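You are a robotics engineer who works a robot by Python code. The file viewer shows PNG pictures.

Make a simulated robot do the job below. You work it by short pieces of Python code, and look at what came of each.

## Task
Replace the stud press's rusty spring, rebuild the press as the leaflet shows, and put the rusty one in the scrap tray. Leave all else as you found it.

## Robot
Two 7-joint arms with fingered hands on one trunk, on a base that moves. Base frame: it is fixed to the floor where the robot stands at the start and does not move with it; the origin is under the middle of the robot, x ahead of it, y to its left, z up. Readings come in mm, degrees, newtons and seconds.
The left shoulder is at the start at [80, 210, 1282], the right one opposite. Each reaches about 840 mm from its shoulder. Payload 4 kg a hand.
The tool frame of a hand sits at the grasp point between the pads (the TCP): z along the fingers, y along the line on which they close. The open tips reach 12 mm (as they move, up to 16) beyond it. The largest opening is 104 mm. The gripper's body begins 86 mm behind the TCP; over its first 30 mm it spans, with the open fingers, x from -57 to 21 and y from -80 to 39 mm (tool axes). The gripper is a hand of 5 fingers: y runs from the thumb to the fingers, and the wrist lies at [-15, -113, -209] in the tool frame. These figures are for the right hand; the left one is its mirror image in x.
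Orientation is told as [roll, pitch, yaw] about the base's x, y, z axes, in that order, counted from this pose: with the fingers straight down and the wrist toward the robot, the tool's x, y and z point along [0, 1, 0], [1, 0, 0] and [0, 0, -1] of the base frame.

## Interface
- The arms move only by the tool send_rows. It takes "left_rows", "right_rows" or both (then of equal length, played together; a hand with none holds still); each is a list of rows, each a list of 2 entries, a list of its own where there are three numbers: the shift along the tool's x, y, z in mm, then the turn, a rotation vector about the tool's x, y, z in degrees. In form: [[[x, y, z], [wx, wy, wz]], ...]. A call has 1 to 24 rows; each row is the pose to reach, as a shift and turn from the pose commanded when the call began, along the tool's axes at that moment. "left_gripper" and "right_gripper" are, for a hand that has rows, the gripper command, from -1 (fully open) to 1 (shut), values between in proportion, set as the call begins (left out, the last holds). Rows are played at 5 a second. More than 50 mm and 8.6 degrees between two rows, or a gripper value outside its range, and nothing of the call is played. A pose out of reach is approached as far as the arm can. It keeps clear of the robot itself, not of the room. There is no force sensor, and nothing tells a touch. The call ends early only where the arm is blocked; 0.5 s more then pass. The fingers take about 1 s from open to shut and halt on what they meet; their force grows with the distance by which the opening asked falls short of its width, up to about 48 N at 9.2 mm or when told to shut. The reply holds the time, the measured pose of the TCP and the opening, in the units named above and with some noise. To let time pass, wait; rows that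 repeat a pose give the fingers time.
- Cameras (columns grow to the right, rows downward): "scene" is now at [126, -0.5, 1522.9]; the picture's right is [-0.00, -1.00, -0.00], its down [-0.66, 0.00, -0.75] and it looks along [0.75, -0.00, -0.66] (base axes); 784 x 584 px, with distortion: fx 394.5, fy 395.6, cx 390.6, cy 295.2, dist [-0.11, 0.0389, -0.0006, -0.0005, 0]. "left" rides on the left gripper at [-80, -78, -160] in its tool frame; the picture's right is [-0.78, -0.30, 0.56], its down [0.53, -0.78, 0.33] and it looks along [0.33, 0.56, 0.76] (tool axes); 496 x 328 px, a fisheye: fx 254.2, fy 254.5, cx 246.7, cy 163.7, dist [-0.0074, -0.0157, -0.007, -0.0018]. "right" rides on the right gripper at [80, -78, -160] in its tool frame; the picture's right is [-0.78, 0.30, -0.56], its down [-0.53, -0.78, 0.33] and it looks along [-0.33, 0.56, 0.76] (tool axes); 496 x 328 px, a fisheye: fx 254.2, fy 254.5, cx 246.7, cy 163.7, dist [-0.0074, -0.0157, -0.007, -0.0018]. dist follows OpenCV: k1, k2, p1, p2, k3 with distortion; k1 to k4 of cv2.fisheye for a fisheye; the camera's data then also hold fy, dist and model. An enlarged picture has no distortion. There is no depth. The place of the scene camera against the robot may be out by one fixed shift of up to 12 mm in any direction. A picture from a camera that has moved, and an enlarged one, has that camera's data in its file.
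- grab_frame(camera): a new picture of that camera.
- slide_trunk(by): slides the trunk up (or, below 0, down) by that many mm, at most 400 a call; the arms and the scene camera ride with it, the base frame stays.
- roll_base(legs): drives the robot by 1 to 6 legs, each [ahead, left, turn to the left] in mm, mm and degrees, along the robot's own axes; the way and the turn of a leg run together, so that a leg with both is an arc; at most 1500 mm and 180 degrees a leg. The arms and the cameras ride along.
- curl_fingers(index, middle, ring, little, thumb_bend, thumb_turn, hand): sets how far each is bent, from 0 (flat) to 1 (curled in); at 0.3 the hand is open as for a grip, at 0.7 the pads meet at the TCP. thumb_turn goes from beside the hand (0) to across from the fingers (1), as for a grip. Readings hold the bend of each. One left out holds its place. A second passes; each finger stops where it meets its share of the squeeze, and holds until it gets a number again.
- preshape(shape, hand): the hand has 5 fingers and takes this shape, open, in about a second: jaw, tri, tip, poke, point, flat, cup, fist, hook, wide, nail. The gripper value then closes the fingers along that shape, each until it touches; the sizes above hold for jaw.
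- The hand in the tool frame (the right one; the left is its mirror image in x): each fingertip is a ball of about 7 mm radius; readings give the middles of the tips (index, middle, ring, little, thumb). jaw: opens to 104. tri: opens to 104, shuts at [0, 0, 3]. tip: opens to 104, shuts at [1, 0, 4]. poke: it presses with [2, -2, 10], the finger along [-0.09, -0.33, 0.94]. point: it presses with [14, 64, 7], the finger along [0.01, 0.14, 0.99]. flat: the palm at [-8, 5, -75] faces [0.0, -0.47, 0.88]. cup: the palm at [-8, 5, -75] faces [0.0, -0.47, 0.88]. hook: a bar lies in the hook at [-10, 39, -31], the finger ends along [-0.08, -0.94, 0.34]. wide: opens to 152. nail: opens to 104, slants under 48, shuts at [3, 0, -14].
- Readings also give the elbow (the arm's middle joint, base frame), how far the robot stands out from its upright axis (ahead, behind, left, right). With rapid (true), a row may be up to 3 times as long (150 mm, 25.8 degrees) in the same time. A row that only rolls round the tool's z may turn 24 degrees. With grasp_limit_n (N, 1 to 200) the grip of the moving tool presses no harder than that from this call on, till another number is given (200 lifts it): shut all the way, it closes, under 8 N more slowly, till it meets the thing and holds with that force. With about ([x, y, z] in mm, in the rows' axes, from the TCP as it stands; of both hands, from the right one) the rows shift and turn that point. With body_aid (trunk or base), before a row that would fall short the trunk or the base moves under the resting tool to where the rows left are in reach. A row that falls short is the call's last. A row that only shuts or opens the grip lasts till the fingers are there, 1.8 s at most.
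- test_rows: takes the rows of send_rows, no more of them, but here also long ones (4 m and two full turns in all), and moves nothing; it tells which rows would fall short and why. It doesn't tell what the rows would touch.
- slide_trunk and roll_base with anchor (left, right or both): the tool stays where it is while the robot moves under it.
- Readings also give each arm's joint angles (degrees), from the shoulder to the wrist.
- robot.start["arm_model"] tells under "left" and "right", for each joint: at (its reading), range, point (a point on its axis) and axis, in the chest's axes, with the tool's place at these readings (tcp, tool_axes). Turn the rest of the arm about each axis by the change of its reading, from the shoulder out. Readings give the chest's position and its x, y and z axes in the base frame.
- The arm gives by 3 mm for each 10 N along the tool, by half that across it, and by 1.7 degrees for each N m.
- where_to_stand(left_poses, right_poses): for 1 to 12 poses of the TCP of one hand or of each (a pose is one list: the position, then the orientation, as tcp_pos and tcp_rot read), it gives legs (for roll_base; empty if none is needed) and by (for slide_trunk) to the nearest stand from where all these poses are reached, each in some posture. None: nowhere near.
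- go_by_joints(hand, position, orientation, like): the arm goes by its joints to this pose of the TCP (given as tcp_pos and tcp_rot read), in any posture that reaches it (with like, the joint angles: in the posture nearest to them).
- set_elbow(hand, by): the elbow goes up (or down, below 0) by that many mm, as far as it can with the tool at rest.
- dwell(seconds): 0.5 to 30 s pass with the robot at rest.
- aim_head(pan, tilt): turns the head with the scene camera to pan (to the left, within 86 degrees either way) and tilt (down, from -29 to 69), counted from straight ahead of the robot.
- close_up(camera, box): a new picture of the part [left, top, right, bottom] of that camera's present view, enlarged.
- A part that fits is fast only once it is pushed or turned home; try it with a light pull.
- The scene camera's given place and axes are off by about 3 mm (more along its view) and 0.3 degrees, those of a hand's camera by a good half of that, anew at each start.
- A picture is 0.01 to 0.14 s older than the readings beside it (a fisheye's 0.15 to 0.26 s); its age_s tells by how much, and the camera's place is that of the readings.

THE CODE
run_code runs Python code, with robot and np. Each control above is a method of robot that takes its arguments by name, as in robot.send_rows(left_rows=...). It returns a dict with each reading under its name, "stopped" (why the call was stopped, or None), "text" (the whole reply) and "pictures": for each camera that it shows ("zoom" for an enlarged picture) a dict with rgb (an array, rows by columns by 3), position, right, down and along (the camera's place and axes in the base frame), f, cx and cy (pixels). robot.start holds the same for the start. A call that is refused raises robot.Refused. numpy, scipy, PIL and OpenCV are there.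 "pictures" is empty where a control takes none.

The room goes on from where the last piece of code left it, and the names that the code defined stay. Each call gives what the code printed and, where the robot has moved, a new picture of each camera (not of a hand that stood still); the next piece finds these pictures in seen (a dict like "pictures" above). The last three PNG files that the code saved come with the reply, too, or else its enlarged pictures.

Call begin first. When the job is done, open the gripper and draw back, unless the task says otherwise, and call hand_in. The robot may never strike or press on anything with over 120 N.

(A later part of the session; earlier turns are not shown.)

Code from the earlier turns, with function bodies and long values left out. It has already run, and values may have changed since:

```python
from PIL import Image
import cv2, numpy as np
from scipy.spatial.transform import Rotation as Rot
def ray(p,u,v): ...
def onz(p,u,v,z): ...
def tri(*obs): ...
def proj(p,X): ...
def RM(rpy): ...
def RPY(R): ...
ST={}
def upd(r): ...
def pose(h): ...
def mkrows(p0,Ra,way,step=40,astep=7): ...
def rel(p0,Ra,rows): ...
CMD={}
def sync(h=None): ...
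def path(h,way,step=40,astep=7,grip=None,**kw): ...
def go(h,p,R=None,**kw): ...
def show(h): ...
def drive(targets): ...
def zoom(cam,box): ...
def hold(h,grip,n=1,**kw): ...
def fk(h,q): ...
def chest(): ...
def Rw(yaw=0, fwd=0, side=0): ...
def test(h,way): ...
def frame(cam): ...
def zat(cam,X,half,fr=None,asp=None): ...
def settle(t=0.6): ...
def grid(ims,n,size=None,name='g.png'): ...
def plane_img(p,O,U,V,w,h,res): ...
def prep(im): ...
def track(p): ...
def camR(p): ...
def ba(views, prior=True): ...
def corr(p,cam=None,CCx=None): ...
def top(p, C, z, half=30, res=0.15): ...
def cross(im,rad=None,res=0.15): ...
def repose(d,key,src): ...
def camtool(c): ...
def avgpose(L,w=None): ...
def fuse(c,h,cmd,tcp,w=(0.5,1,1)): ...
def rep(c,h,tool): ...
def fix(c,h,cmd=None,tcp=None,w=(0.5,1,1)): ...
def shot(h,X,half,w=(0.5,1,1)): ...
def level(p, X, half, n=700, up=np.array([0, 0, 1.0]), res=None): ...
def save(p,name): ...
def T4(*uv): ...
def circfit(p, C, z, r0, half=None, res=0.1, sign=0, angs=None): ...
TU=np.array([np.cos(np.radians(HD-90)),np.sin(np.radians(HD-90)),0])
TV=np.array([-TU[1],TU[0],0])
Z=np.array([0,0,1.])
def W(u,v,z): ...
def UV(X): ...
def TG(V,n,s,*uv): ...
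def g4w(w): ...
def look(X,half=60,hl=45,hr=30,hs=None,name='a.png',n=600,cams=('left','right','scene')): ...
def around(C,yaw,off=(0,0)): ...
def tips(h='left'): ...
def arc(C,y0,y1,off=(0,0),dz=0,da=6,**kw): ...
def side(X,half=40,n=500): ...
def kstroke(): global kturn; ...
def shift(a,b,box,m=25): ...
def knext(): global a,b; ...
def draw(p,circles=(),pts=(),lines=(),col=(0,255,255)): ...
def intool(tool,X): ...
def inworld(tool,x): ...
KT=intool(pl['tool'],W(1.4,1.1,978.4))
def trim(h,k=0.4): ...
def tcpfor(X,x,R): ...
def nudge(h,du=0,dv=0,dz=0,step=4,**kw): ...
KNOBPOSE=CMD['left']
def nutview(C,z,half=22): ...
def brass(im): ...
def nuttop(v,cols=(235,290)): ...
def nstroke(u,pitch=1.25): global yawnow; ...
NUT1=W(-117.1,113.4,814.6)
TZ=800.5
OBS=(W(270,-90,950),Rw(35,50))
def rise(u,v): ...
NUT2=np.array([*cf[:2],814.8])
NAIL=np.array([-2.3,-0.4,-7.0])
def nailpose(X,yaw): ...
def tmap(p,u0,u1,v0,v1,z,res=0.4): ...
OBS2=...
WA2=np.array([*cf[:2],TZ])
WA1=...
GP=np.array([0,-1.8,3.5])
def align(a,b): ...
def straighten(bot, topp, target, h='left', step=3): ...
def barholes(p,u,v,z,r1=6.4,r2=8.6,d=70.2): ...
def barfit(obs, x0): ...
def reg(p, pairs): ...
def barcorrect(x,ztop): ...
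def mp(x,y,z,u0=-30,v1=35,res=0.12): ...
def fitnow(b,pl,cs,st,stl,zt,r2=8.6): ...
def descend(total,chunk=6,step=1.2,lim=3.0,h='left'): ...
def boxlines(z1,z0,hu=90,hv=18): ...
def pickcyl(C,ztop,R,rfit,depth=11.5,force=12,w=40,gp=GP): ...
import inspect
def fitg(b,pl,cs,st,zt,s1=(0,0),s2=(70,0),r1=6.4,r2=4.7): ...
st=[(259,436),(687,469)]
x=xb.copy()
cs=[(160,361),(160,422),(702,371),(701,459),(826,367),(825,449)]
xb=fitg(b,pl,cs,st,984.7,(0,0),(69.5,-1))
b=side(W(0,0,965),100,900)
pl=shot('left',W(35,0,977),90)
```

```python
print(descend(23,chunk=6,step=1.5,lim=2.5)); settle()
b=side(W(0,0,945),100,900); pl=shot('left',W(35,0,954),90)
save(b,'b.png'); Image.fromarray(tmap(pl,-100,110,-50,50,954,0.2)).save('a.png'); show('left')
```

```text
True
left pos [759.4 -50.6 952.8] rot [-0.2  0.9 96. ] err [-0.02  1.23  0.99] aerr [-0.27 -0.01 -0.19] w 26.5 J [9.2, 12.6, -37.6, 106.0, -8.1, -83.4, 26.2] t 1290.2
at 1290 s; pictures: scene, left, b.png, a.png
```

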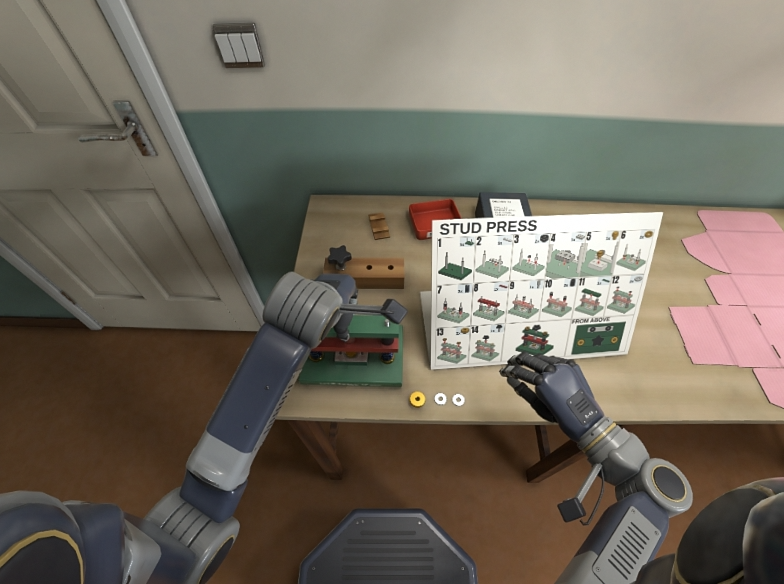

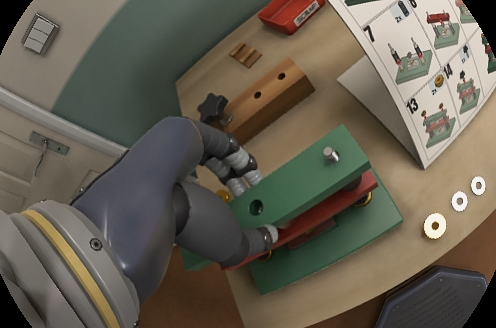

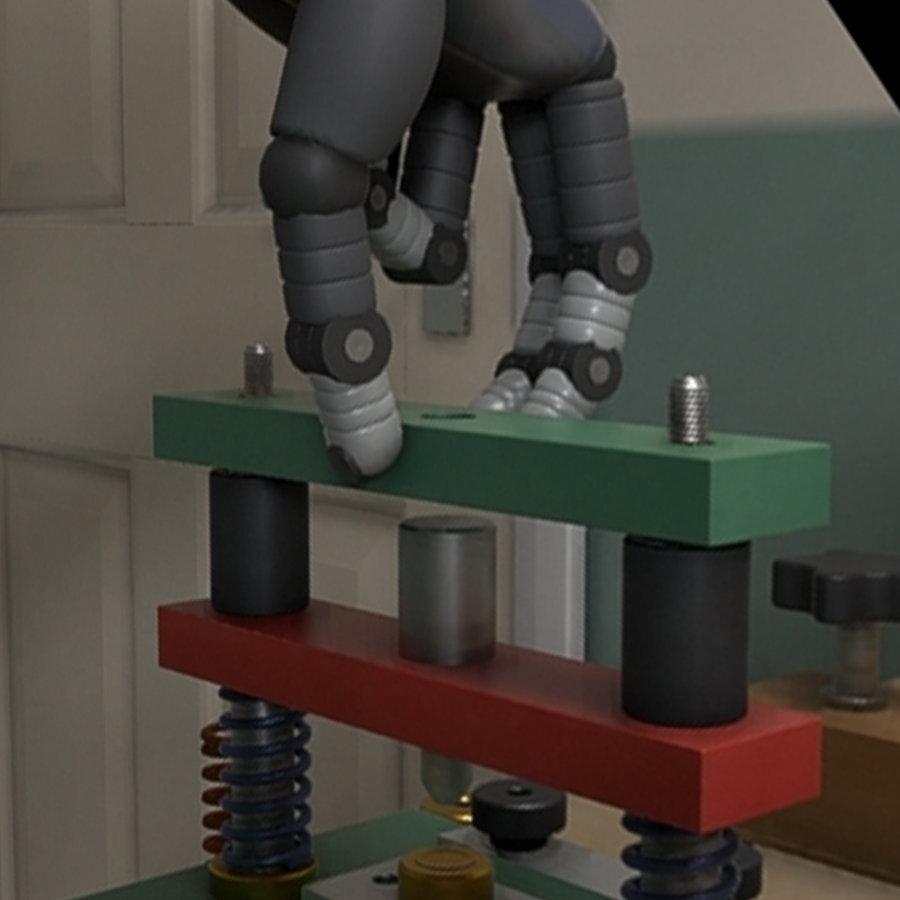

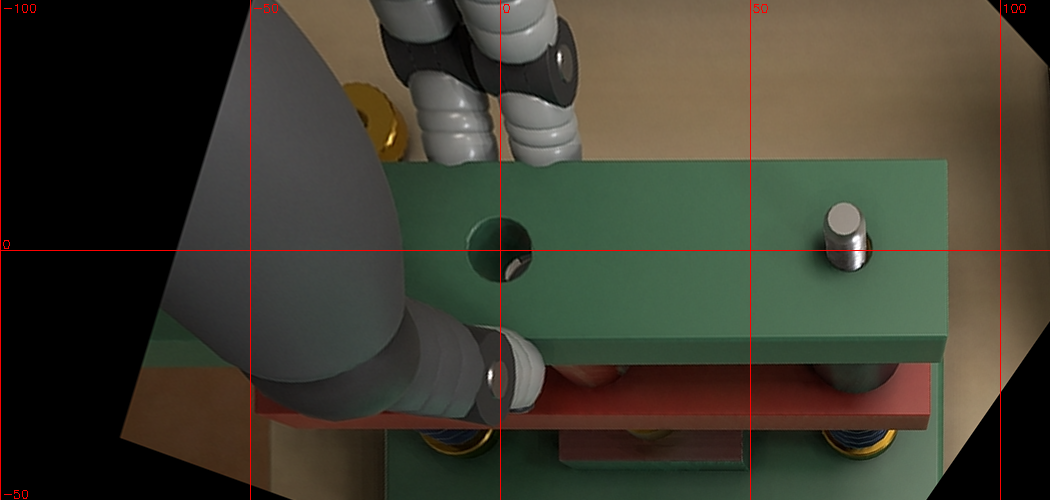

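```python
nudge('left',dz=-2.2,step=1); settle(); show('left')
b0=side(W(0,0,945),100,900)
hold('left',g4w(52),4); nudge('left',dz=45,step=8); settle()
b=side(W(0,0,945),100,900); pl=shot('left',W(0,0,952),100)
grid([b0,b],2,None,'b.png'); Image.fromarray(tmap(pl,-100,110,-50,50,951.7,0.2)).save('a.png'); show('left')
```

```text
left pos [760.4 -51.5 951. ] rot [-0.2  0.9 96. ] err [0.98 0.33 1.39] aerr [-0.27 -0.01 -0.19] w 26.6 J [9.3, 12.3, -37.6, 106.0, -8.3, -83.0, 26.2] t 1291.4
left pos [760.3 -51.7 994.2] rot [-0.2  0.9 96. ] err [ 0.88  0.13 -0.41] aerr [-0.27 -0.01 -0.19] w 52.7 J [9.3, 18.9, -39.0, 109.6, -4.8, -92.1, 27.7] t 1295.3
at 1295 s; pictures: scene, left, b.png, a.png
```

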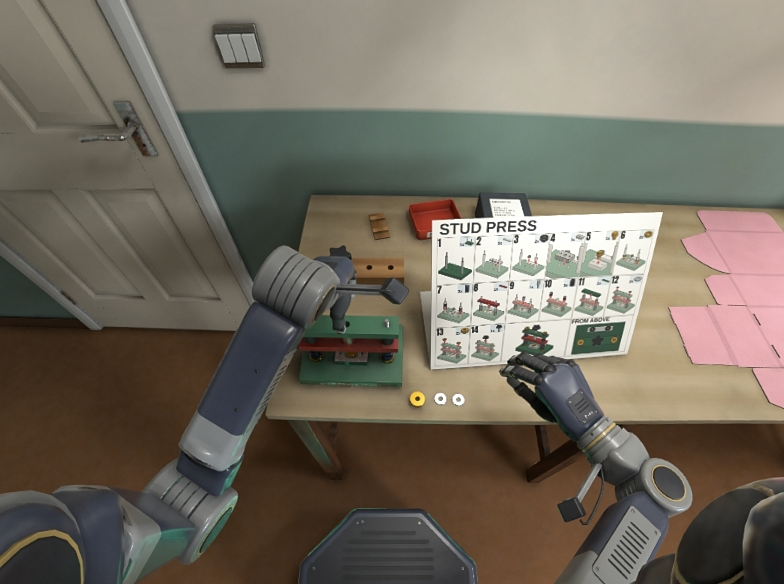

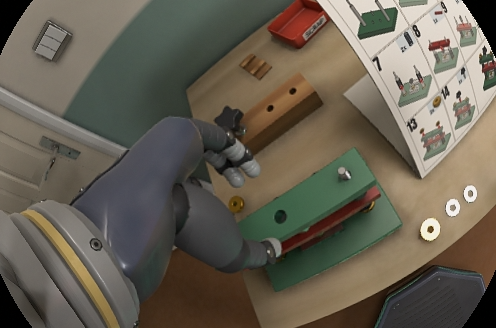

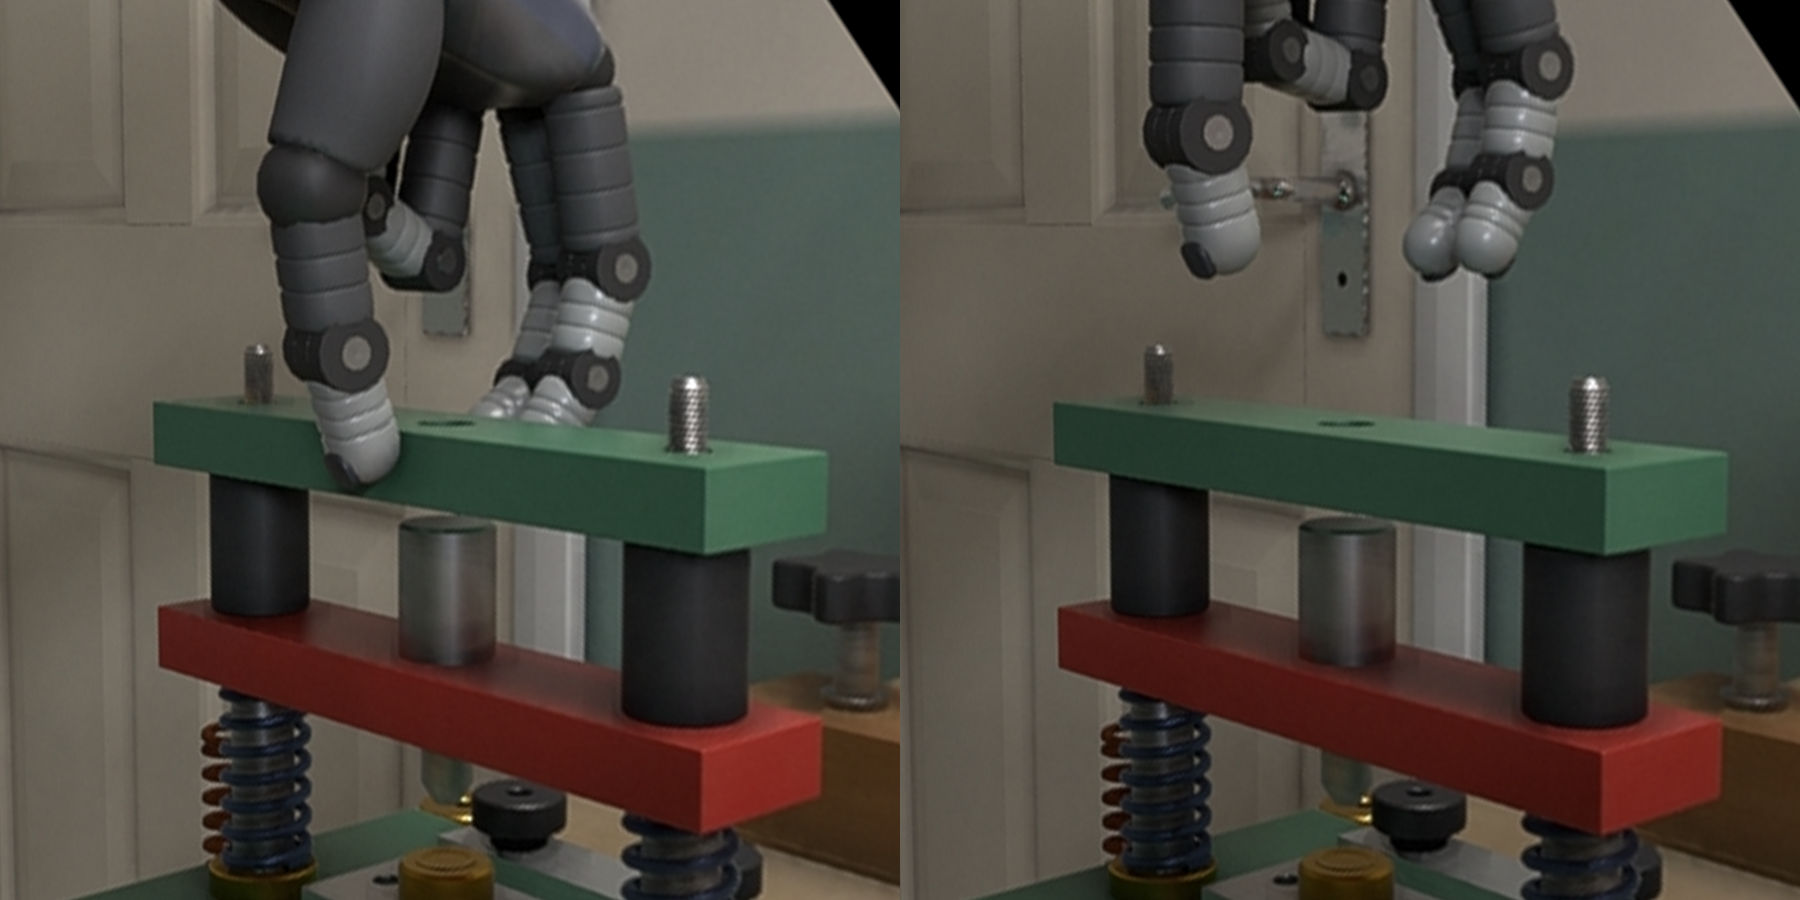

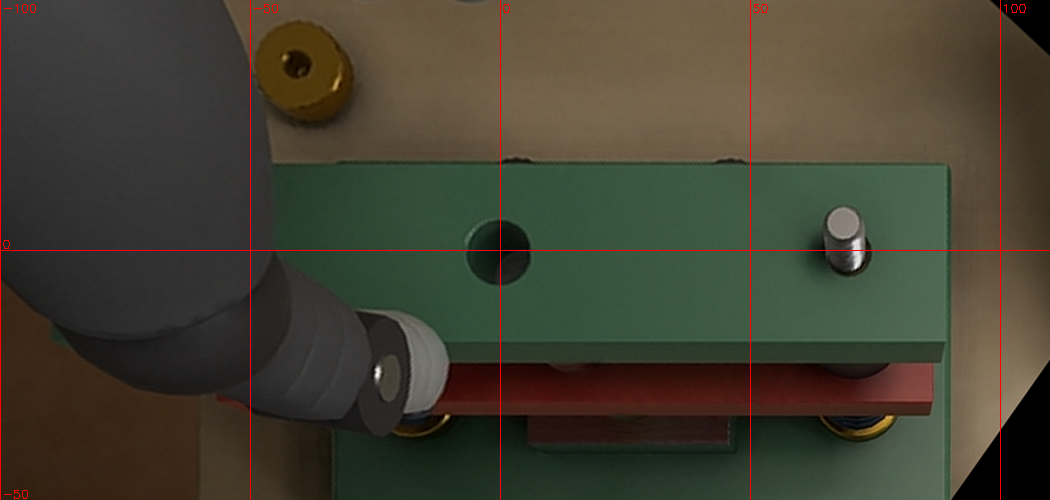

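```python
cs=[(154,403),(154,464),(705,468),(704,555),(827,451),(826,534)]; st=[(258,345),(690,377)]
xb=fitg(b,pl,cs,st,951.7,(0,0),(69.5,-1))
for n in ['OBS','OBS2','OBS3']:
    o=globals()[n]; print(n,UV(o[0]),Rot.from_matrix(o[1]).as_euler('xyz',degrees=True))
print(NAIL,UV(WA1),UV(WA2),NUT1,NUT2,GP,KT,KNOBPOSE)
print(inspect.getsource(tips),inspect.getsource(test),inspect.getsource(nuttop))
BARSEAT=b
```

```text
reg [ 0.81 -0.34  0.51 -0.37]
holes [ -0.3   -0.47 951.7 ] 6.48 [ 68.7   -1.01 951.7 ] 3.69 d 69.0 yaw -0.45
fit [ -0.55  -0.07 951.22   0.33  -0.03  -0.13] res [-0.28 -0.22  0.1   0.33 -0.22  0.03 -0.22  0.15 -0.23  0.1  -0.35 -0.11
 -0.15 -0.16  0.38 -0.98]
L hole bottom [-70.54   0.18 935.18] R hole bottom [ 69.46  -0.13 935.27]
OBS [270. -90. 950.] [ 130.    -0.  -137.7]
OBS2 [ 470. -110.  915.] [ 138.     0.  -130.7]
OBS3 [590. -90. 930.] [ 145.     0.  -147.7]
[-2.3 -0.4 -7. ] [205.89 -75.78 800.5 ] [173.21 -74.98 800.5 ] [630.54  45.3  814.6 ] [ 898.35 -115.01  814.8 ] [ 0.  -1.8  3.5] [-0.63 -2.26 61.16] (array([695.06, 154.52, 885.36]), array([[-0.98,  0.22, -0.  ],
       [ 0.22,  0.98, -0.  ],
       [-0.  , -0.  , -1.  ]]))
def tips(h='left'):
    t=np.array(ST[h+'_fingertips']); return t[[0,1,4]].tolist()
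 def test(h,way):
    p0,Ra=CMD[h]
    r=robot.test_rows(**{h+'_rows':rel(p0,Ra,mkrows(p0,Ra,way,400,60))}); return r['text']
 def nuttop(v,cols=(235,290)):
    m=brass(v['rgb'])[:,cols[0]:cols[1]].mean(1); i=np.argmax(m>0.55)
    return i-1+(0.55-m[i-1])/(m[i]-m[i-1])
at 1295 s; pictures: none, as the robot has not moved
```

```python
go('right',*OBS2,step=35); 
nudge('left',dz=20,step=15)
upd(robot.preshape(shape='nail',hand='left')); hold('left',g4w(32),3)
path('left',[nailpose(W(120,-75,1005),0),nailpose(W(173.2,-75,960),0),nailpose(WA2+Z*25,0)],step=25); settle(); trim('left'); show('left'); print(tips())
p=shot('left',WA2,40); cf=circfit(p,WA2,TZ+2.3,12); print(UV([*cf[:2],0]),cf[2], 'nail',UV(inworld(p['tool'],NAIL)))
V=look(WA2+Z*12,40)
Image.fromarray(cross(top(p,cf,TZ+2.3,30,0.1),[12],0.1)).save('b.png')
```

```text
left pos [ 943.1 -103.4  818.5] rot [ 0.   0.  97.4] err [1.9  0.69 0.14] aerr [0.01 0.01 0.05] w 32.1 J [-20.1, 17.9, -49.8, 75.7, -21.5, -74.3, 72.8] t 1306.4
[[-2.2, 22.9, -13.9], [8.9, -3.6, -47.6], [-2.2, -23.4, -15.1]]
[173.57 -75.11   0.  ] 11.921555071335959 nail [175.75 -74.25 825.19]
at 1306 s; pictures: scene, right, left, a.png, b.png
```

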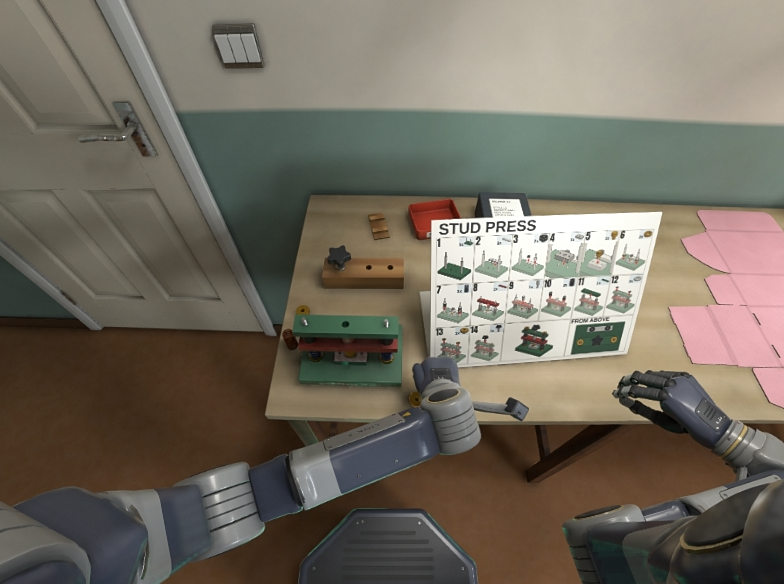

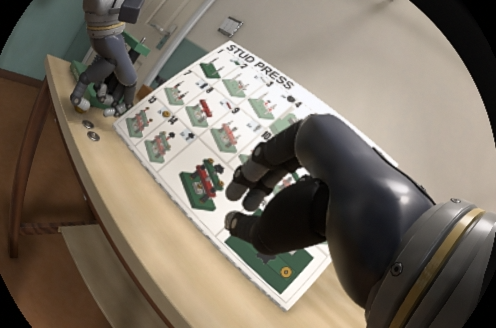

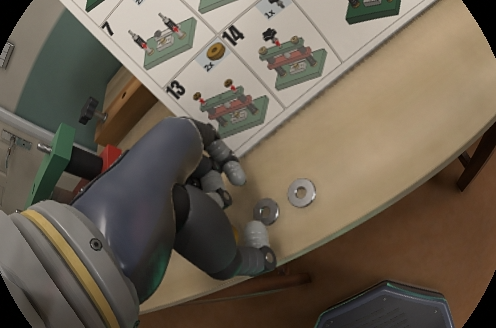

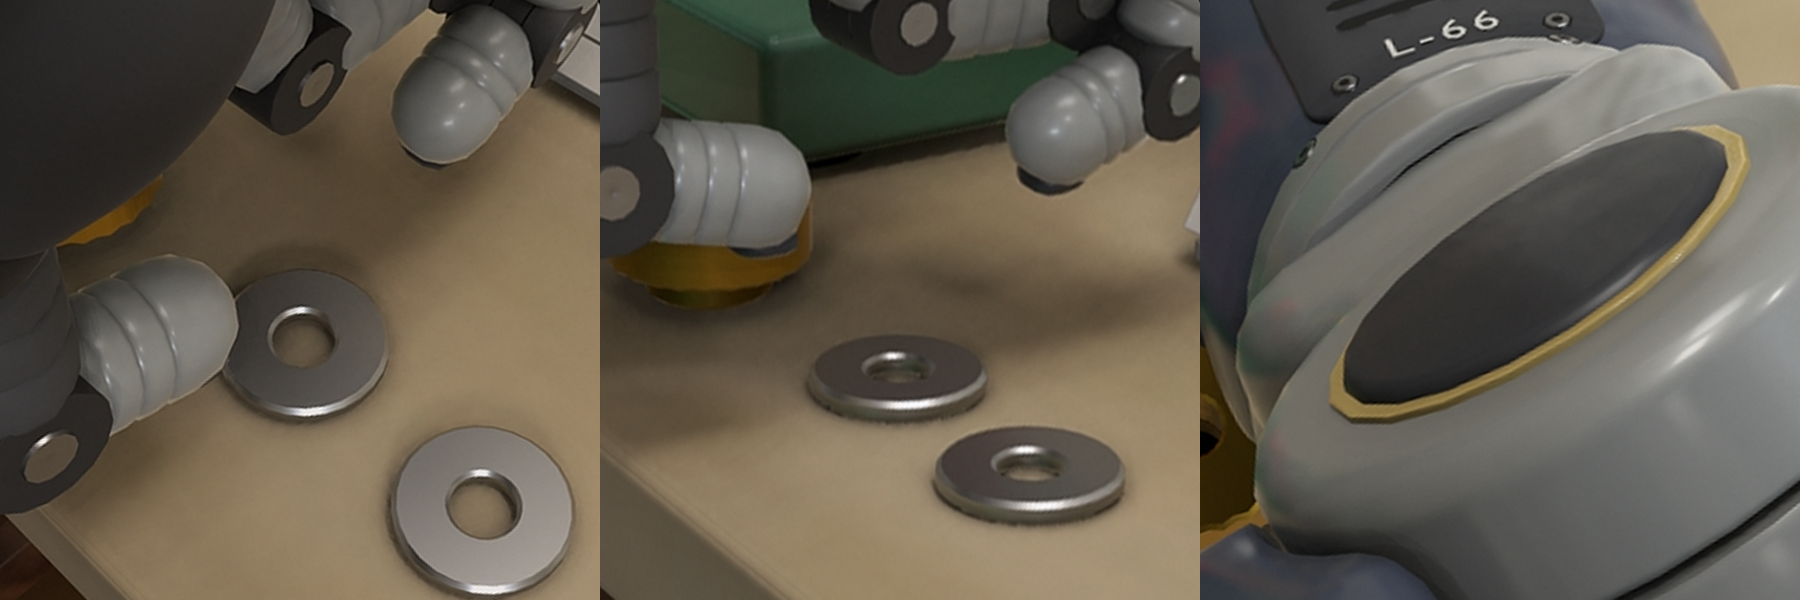

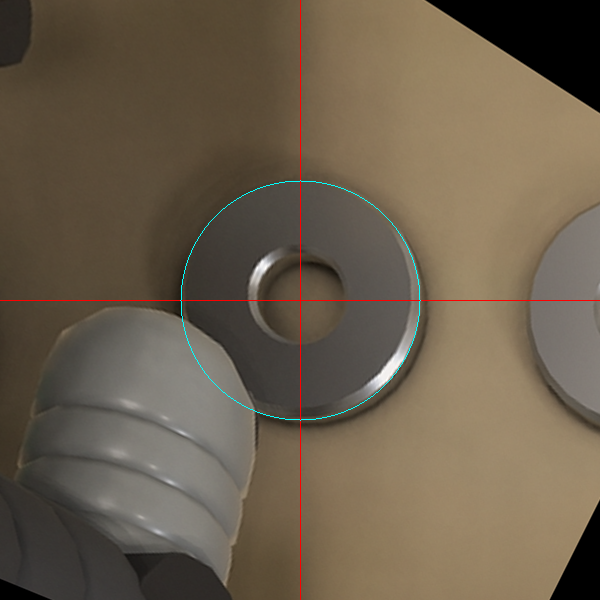

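```python
nudge('left',du=-2.2,dv=-0.6); nudge('left',dz=-21,step=6); settle(); show('left')
p=shot('left',WA2,40); cf=circfit(p,WA2,TZ+2.3,12); print(UV([*cf[:2],0]),cf[2], 'nail',UV(inworld(p['tool'],NAIL)))
V=look(WA2+Z*5,30,cams=('left','right'),n=700)
```

```text
left pos [ 938.9 -105.7  797.5] rot [ 0.   0.1 97.4] err [-0.2  -0.74  0.14] aerr [-0.09 -0.    0.05] w 32.1 J [-18.5, 17.5, -52.4, 72.6, -21.9, -71.2, 75.1] t 1308.9
[173.34 -75.38   0.  ] 11.841515338855555 nail [171.82 -75.31 804.34]
at 1309 s; pictures: scene, left, a.png
```

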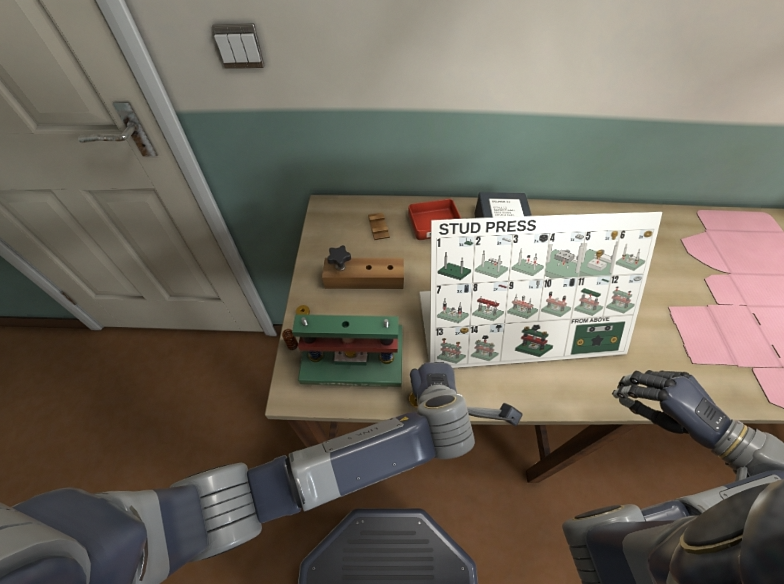

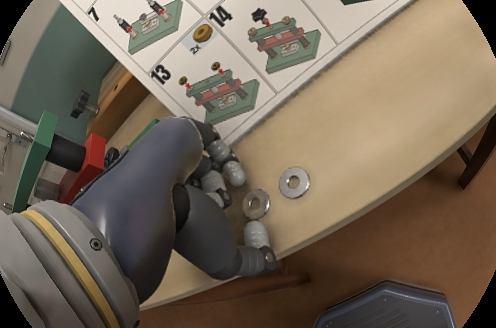

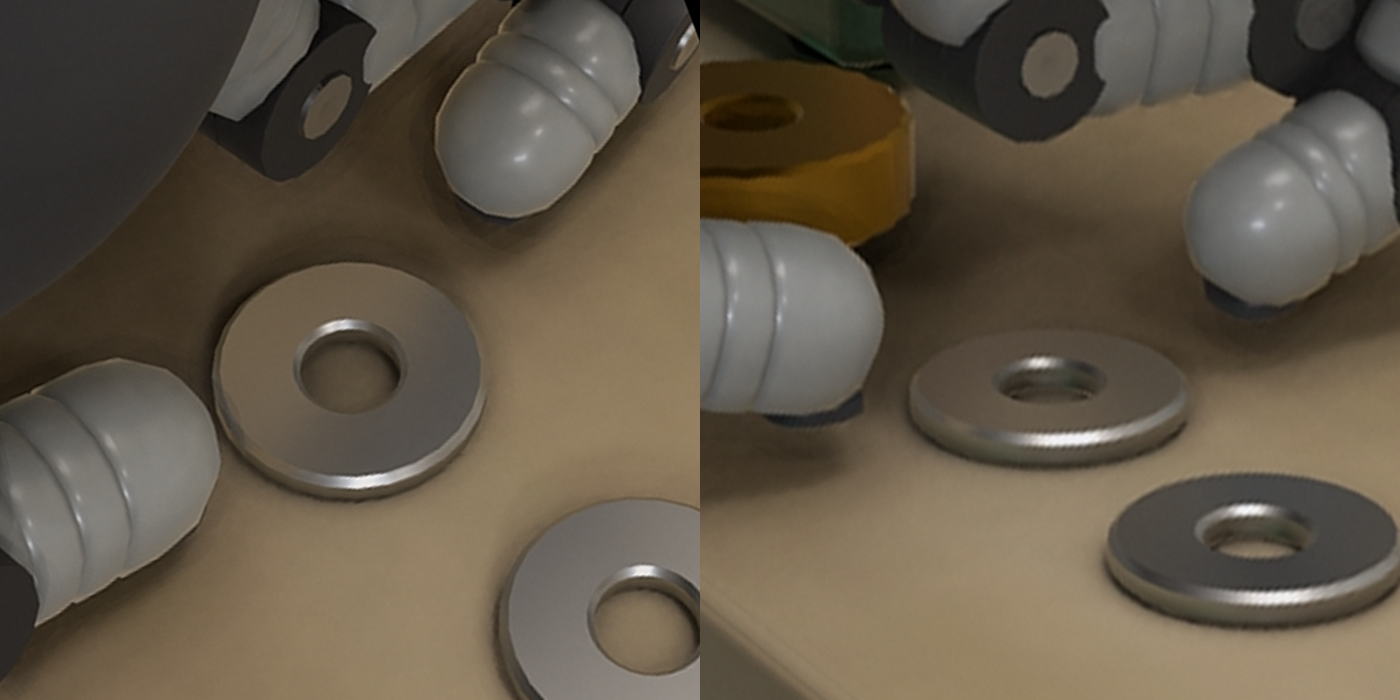

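```python
nudge('left',du=1.2); nudge('left',dz=-5,step=2); settle(); show('left')
V0=look(WA2+Z*5,30,cams=('left','right'),n=500)
hold('left',1,6,grasp_limit_n=5); settle(); print(tips(),ST['left_grip_width'])
V1=look(WA2+Z*5,30,cams=('left','right'),n=500)
nudge('left',dz=16,step=4); settle(); print(tips(),ST['left_grip_width'])
V2=look(WA2+Z*15,30,cams=('left','right'),n=500)
grid([V0[0],V1[0],V2[0],V0[1],V1[1],V2[1]],3,None,'a.png')
```

```text
left pos [ 940.6 -104.5  794. ] rot [ 0.   0.2 97.4] err [0.31 0.31 1.64] aerr [-0.19 -0.02  0.05] w 32.1 J [-19.0, 17.7, -52.4, 71.5, -21.9, -70.6, 75.9] t 1310.9
[[-2.7, 14.7, -13.1], [8.9, -2.6, -57.9], [-3.3, -18.6, -14.2]] 16.6
[[-2.7, 14.7, -13.1], [8.9, -2.6, -57.9], [-3.3, -18.6, -14.2]] 16.3
at 1315 s; pictures: scene, left, a.png
```

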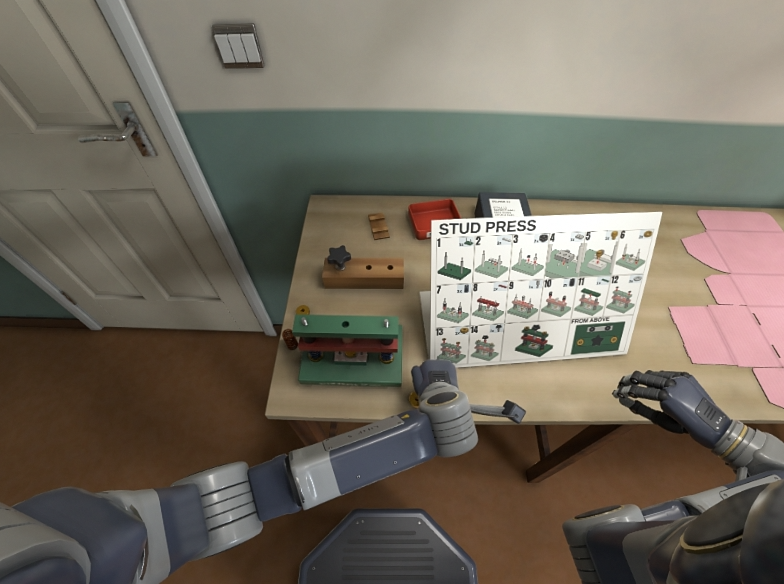

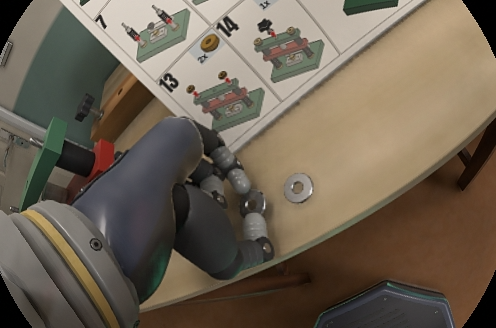

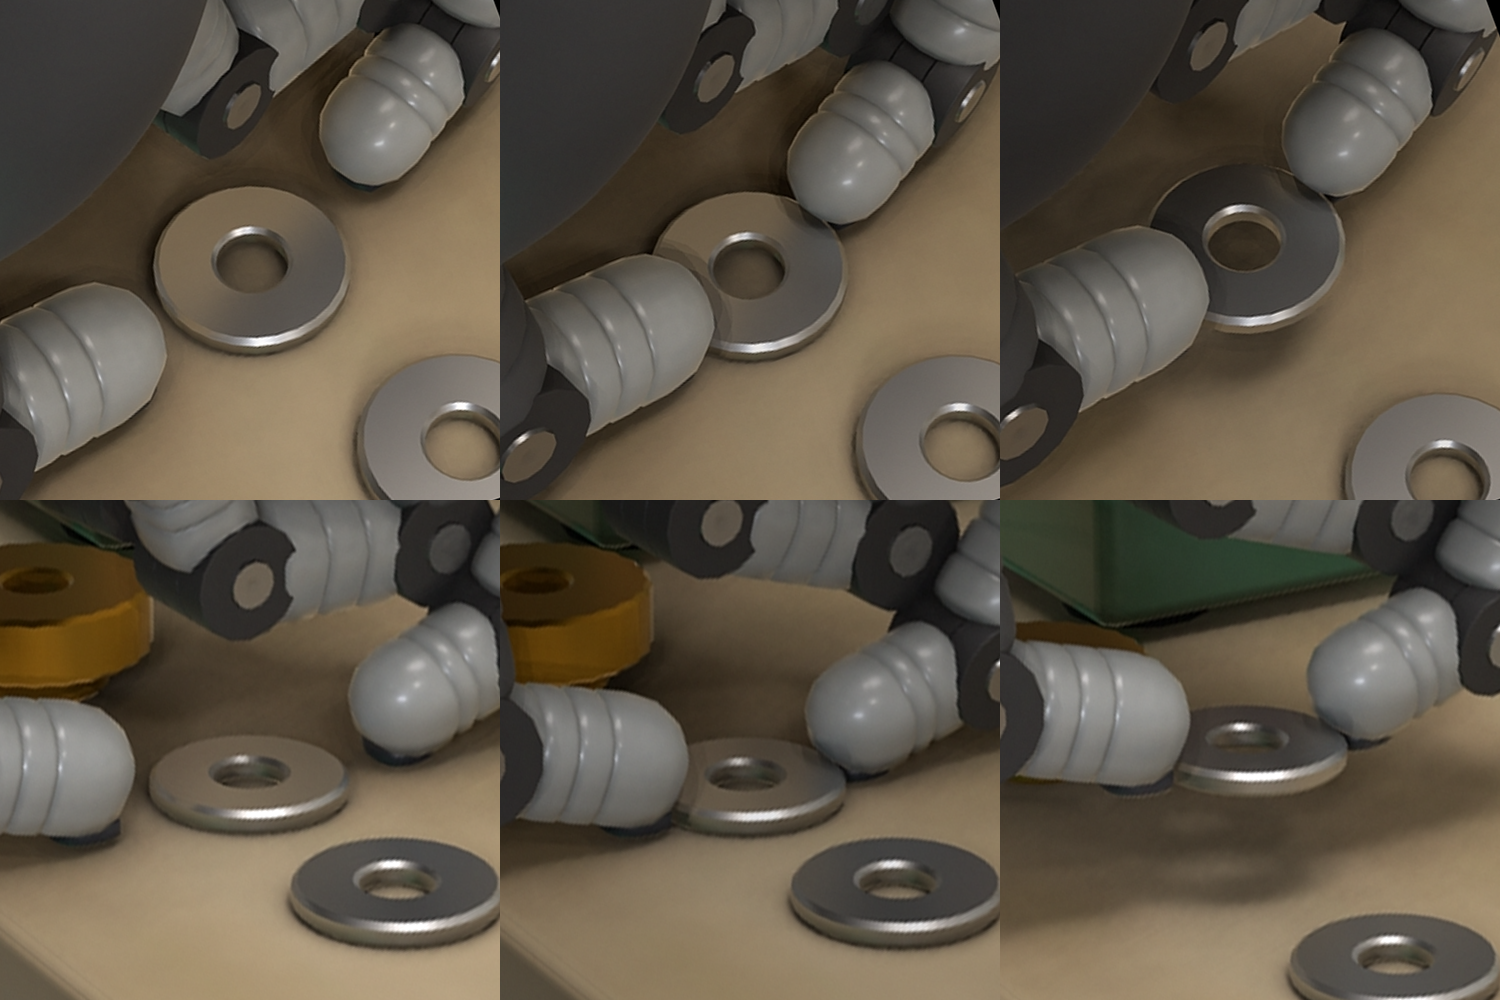

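```python
path('left',[nailpose(W(173.2,-80,900),0),nailpose(W(150,-80,1000),0),nailpose(W(70,0,1000),-45),nailpose(W(70,0,975),-45)],step=16,astep=5)
go('right',*OBS,step=35); settle(); trim('left'); trim('right'); show('left'); print(tips())
V=look(W(70,0,970),25,cams=('left','right'),n=700)
```

```text
left pos [827.7 -41.9 968.6] rot [-0.1 -0.1 52.5] err [-0.64 -0.06  0.56] aerr [ 0.02 -0.11  0.14] w 16.3 J [12.7, 22.7, -41.4, 99.4, 23.9, -79.5, -11.1] t 1322.8
[[-2.7, 14.7, -13.1], [8.9, -2.6, -57.9], [-3.4, -17.6, -14.2]]
at 1323 s; pictures: scene, right, left, a.png
```

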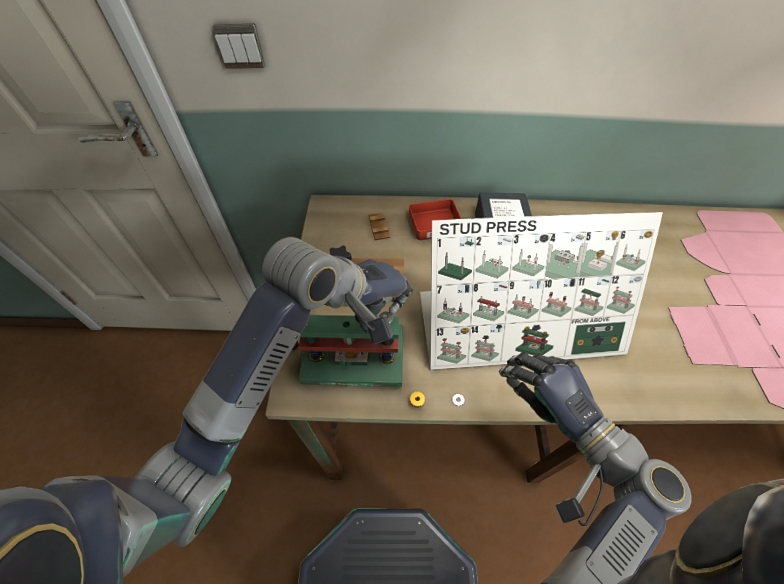

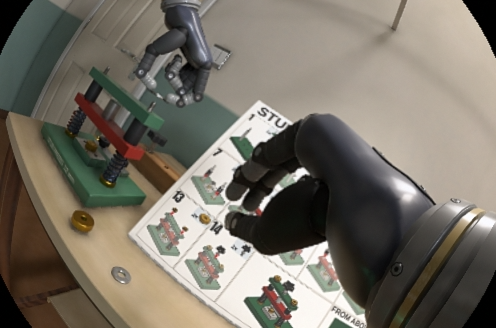

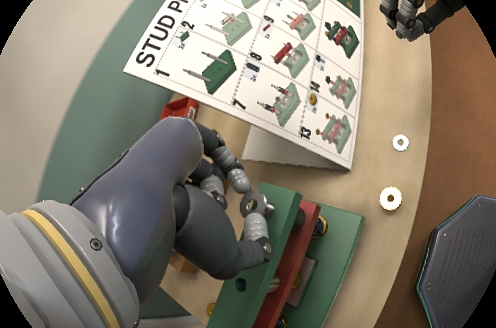

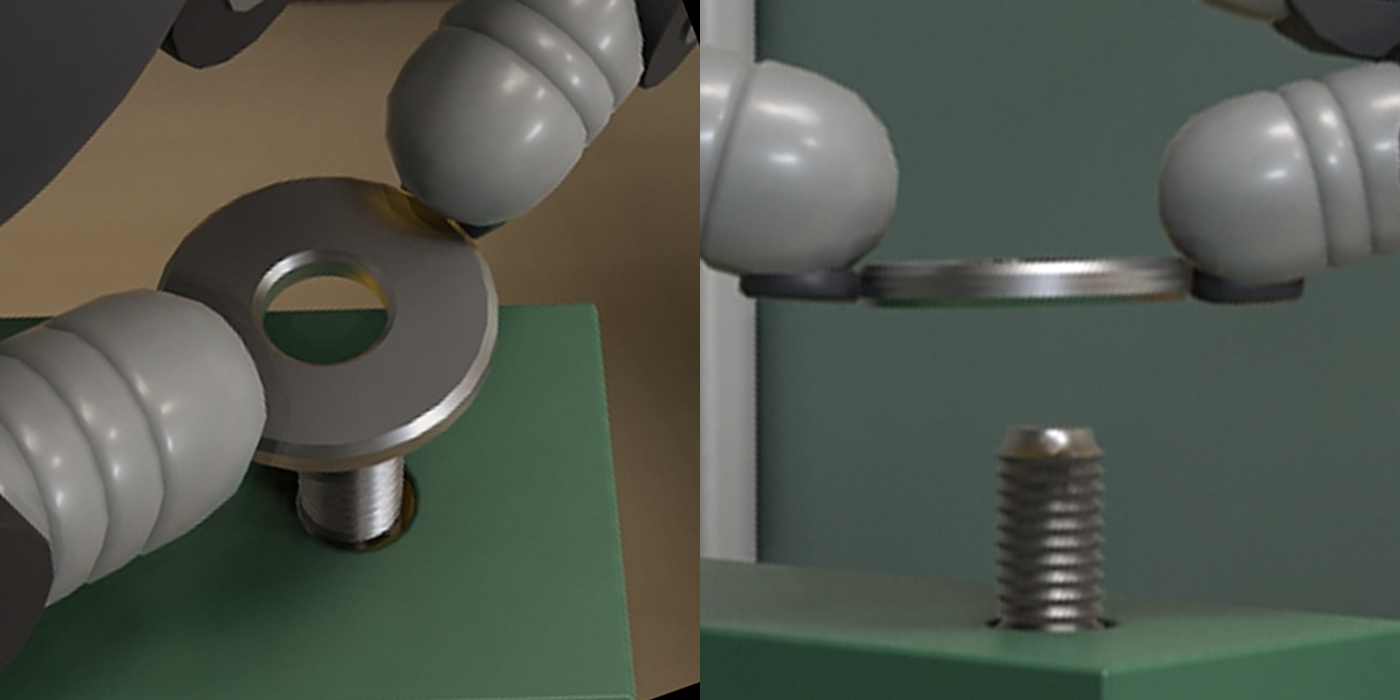

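```python
def solve2(V,dl,dr):
    A=np.array([V[0]['right'][:2],V[1]['right'][:2]]); d=np.linalg.solve(A,[dl,dr]); d=np.r_[d,0]; print('move u,v',(d@TU).round(2),(d@TV).round(2)); return d
d=solve2(V,1.7,1.7)
go('left',CMD['left'][0]+d-Z*6.5,step=2); settle()
V=look(W(70,0,966),25,cams=('left','right'),n=700)
```

```text
move u,v 1.72 0.6
at 1325 s; pictures: scene, left, a.png
```

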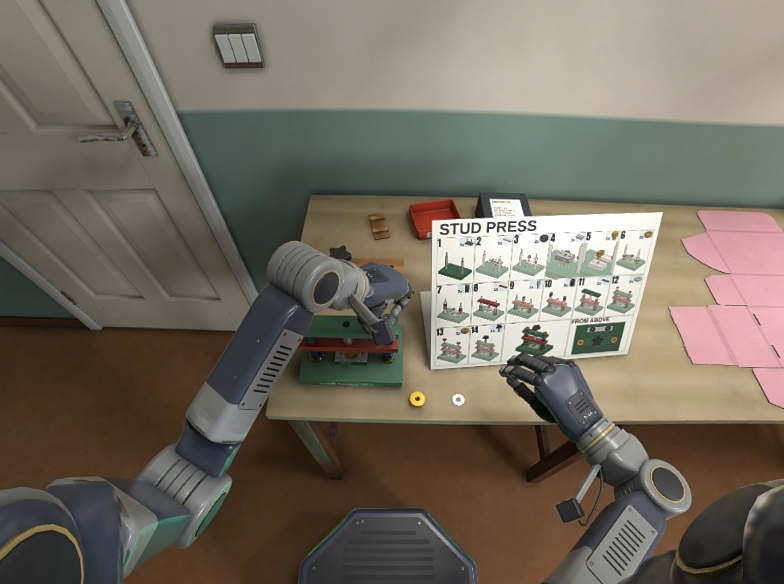

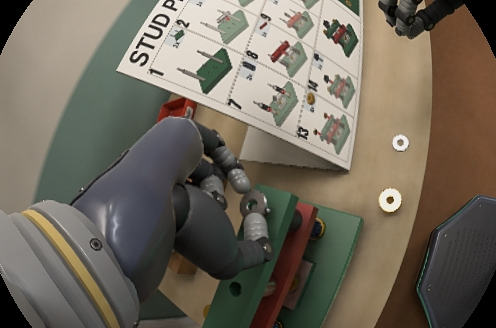

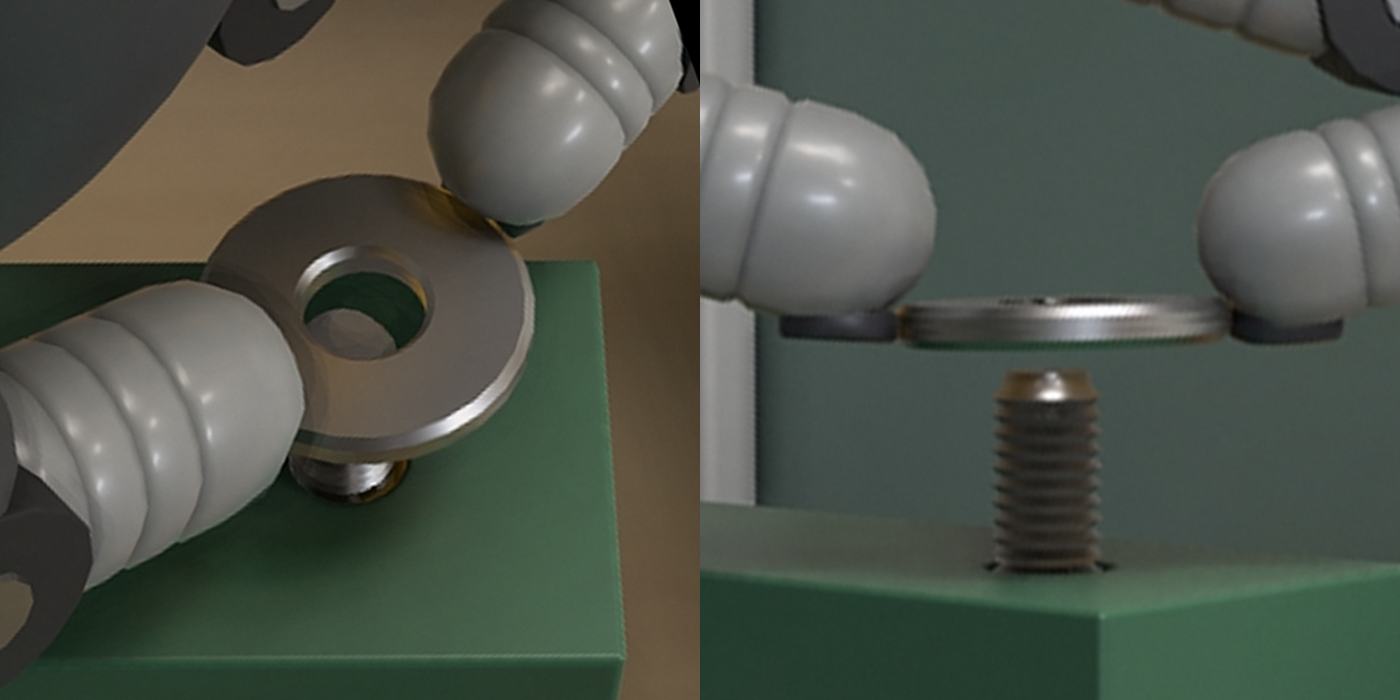

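```python
d=solve2(V,-0.9,-1.0)
go('left',CMD['left'][0]+d-Z*1.0,step=1); settle()
V=look(W(70,0,966),25,cams=('left','right'),n=700)
```

```text
move u,v -0.9 -0.48
at 1327 s; pictures: scene, a.png
```

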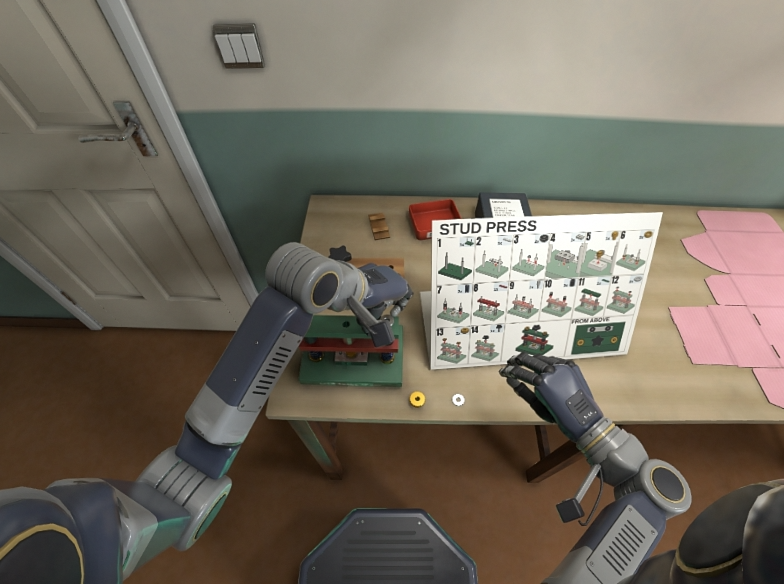

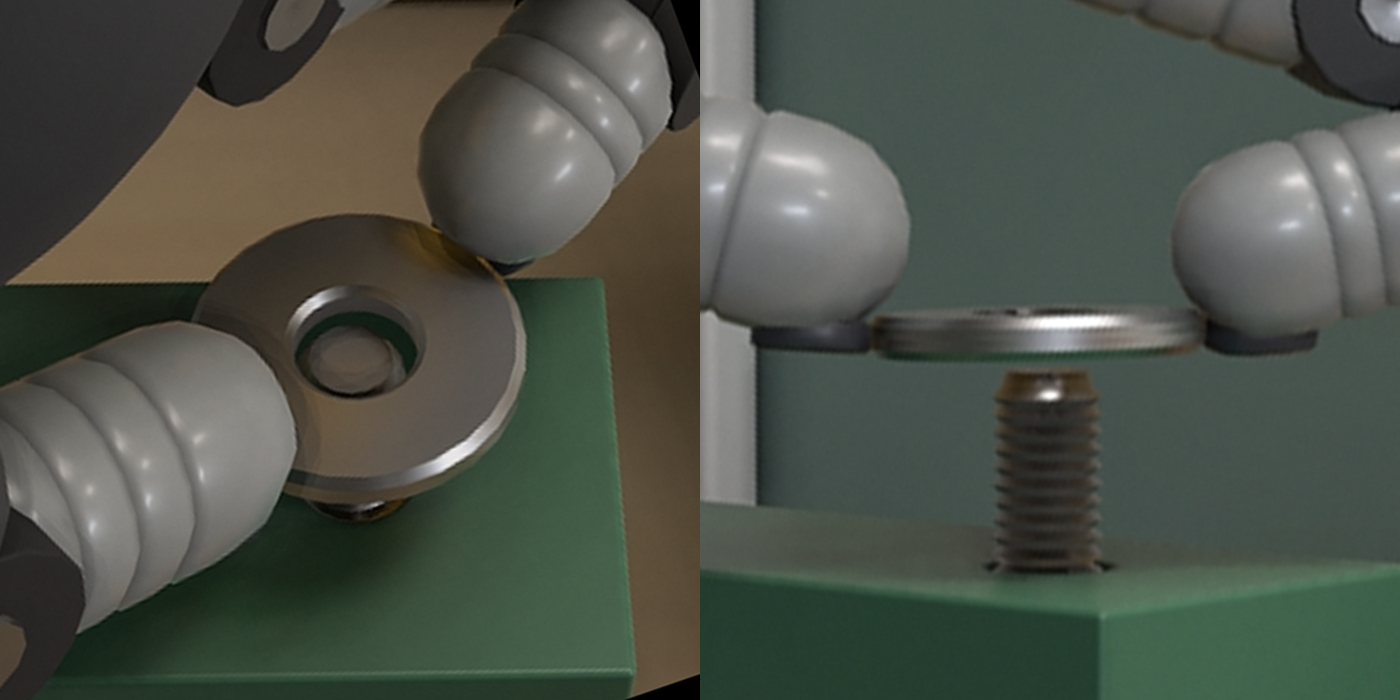

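```python
d=solve2(V,0,0.25)
go('left',CMD['left'][0]+d-Z*6,step=1); settle()
V=look(W(70,0,962),25,cams=('left','right'),n=700); print(tips())
```

```text
move u,v 0.01 0.38
[[-2.7, 14.7, -13.1], [8.9, -2.6, -57.9], [-3.4, -17.6, -14.2]]
at 1329 s; pictures: scene, left, a.png
```

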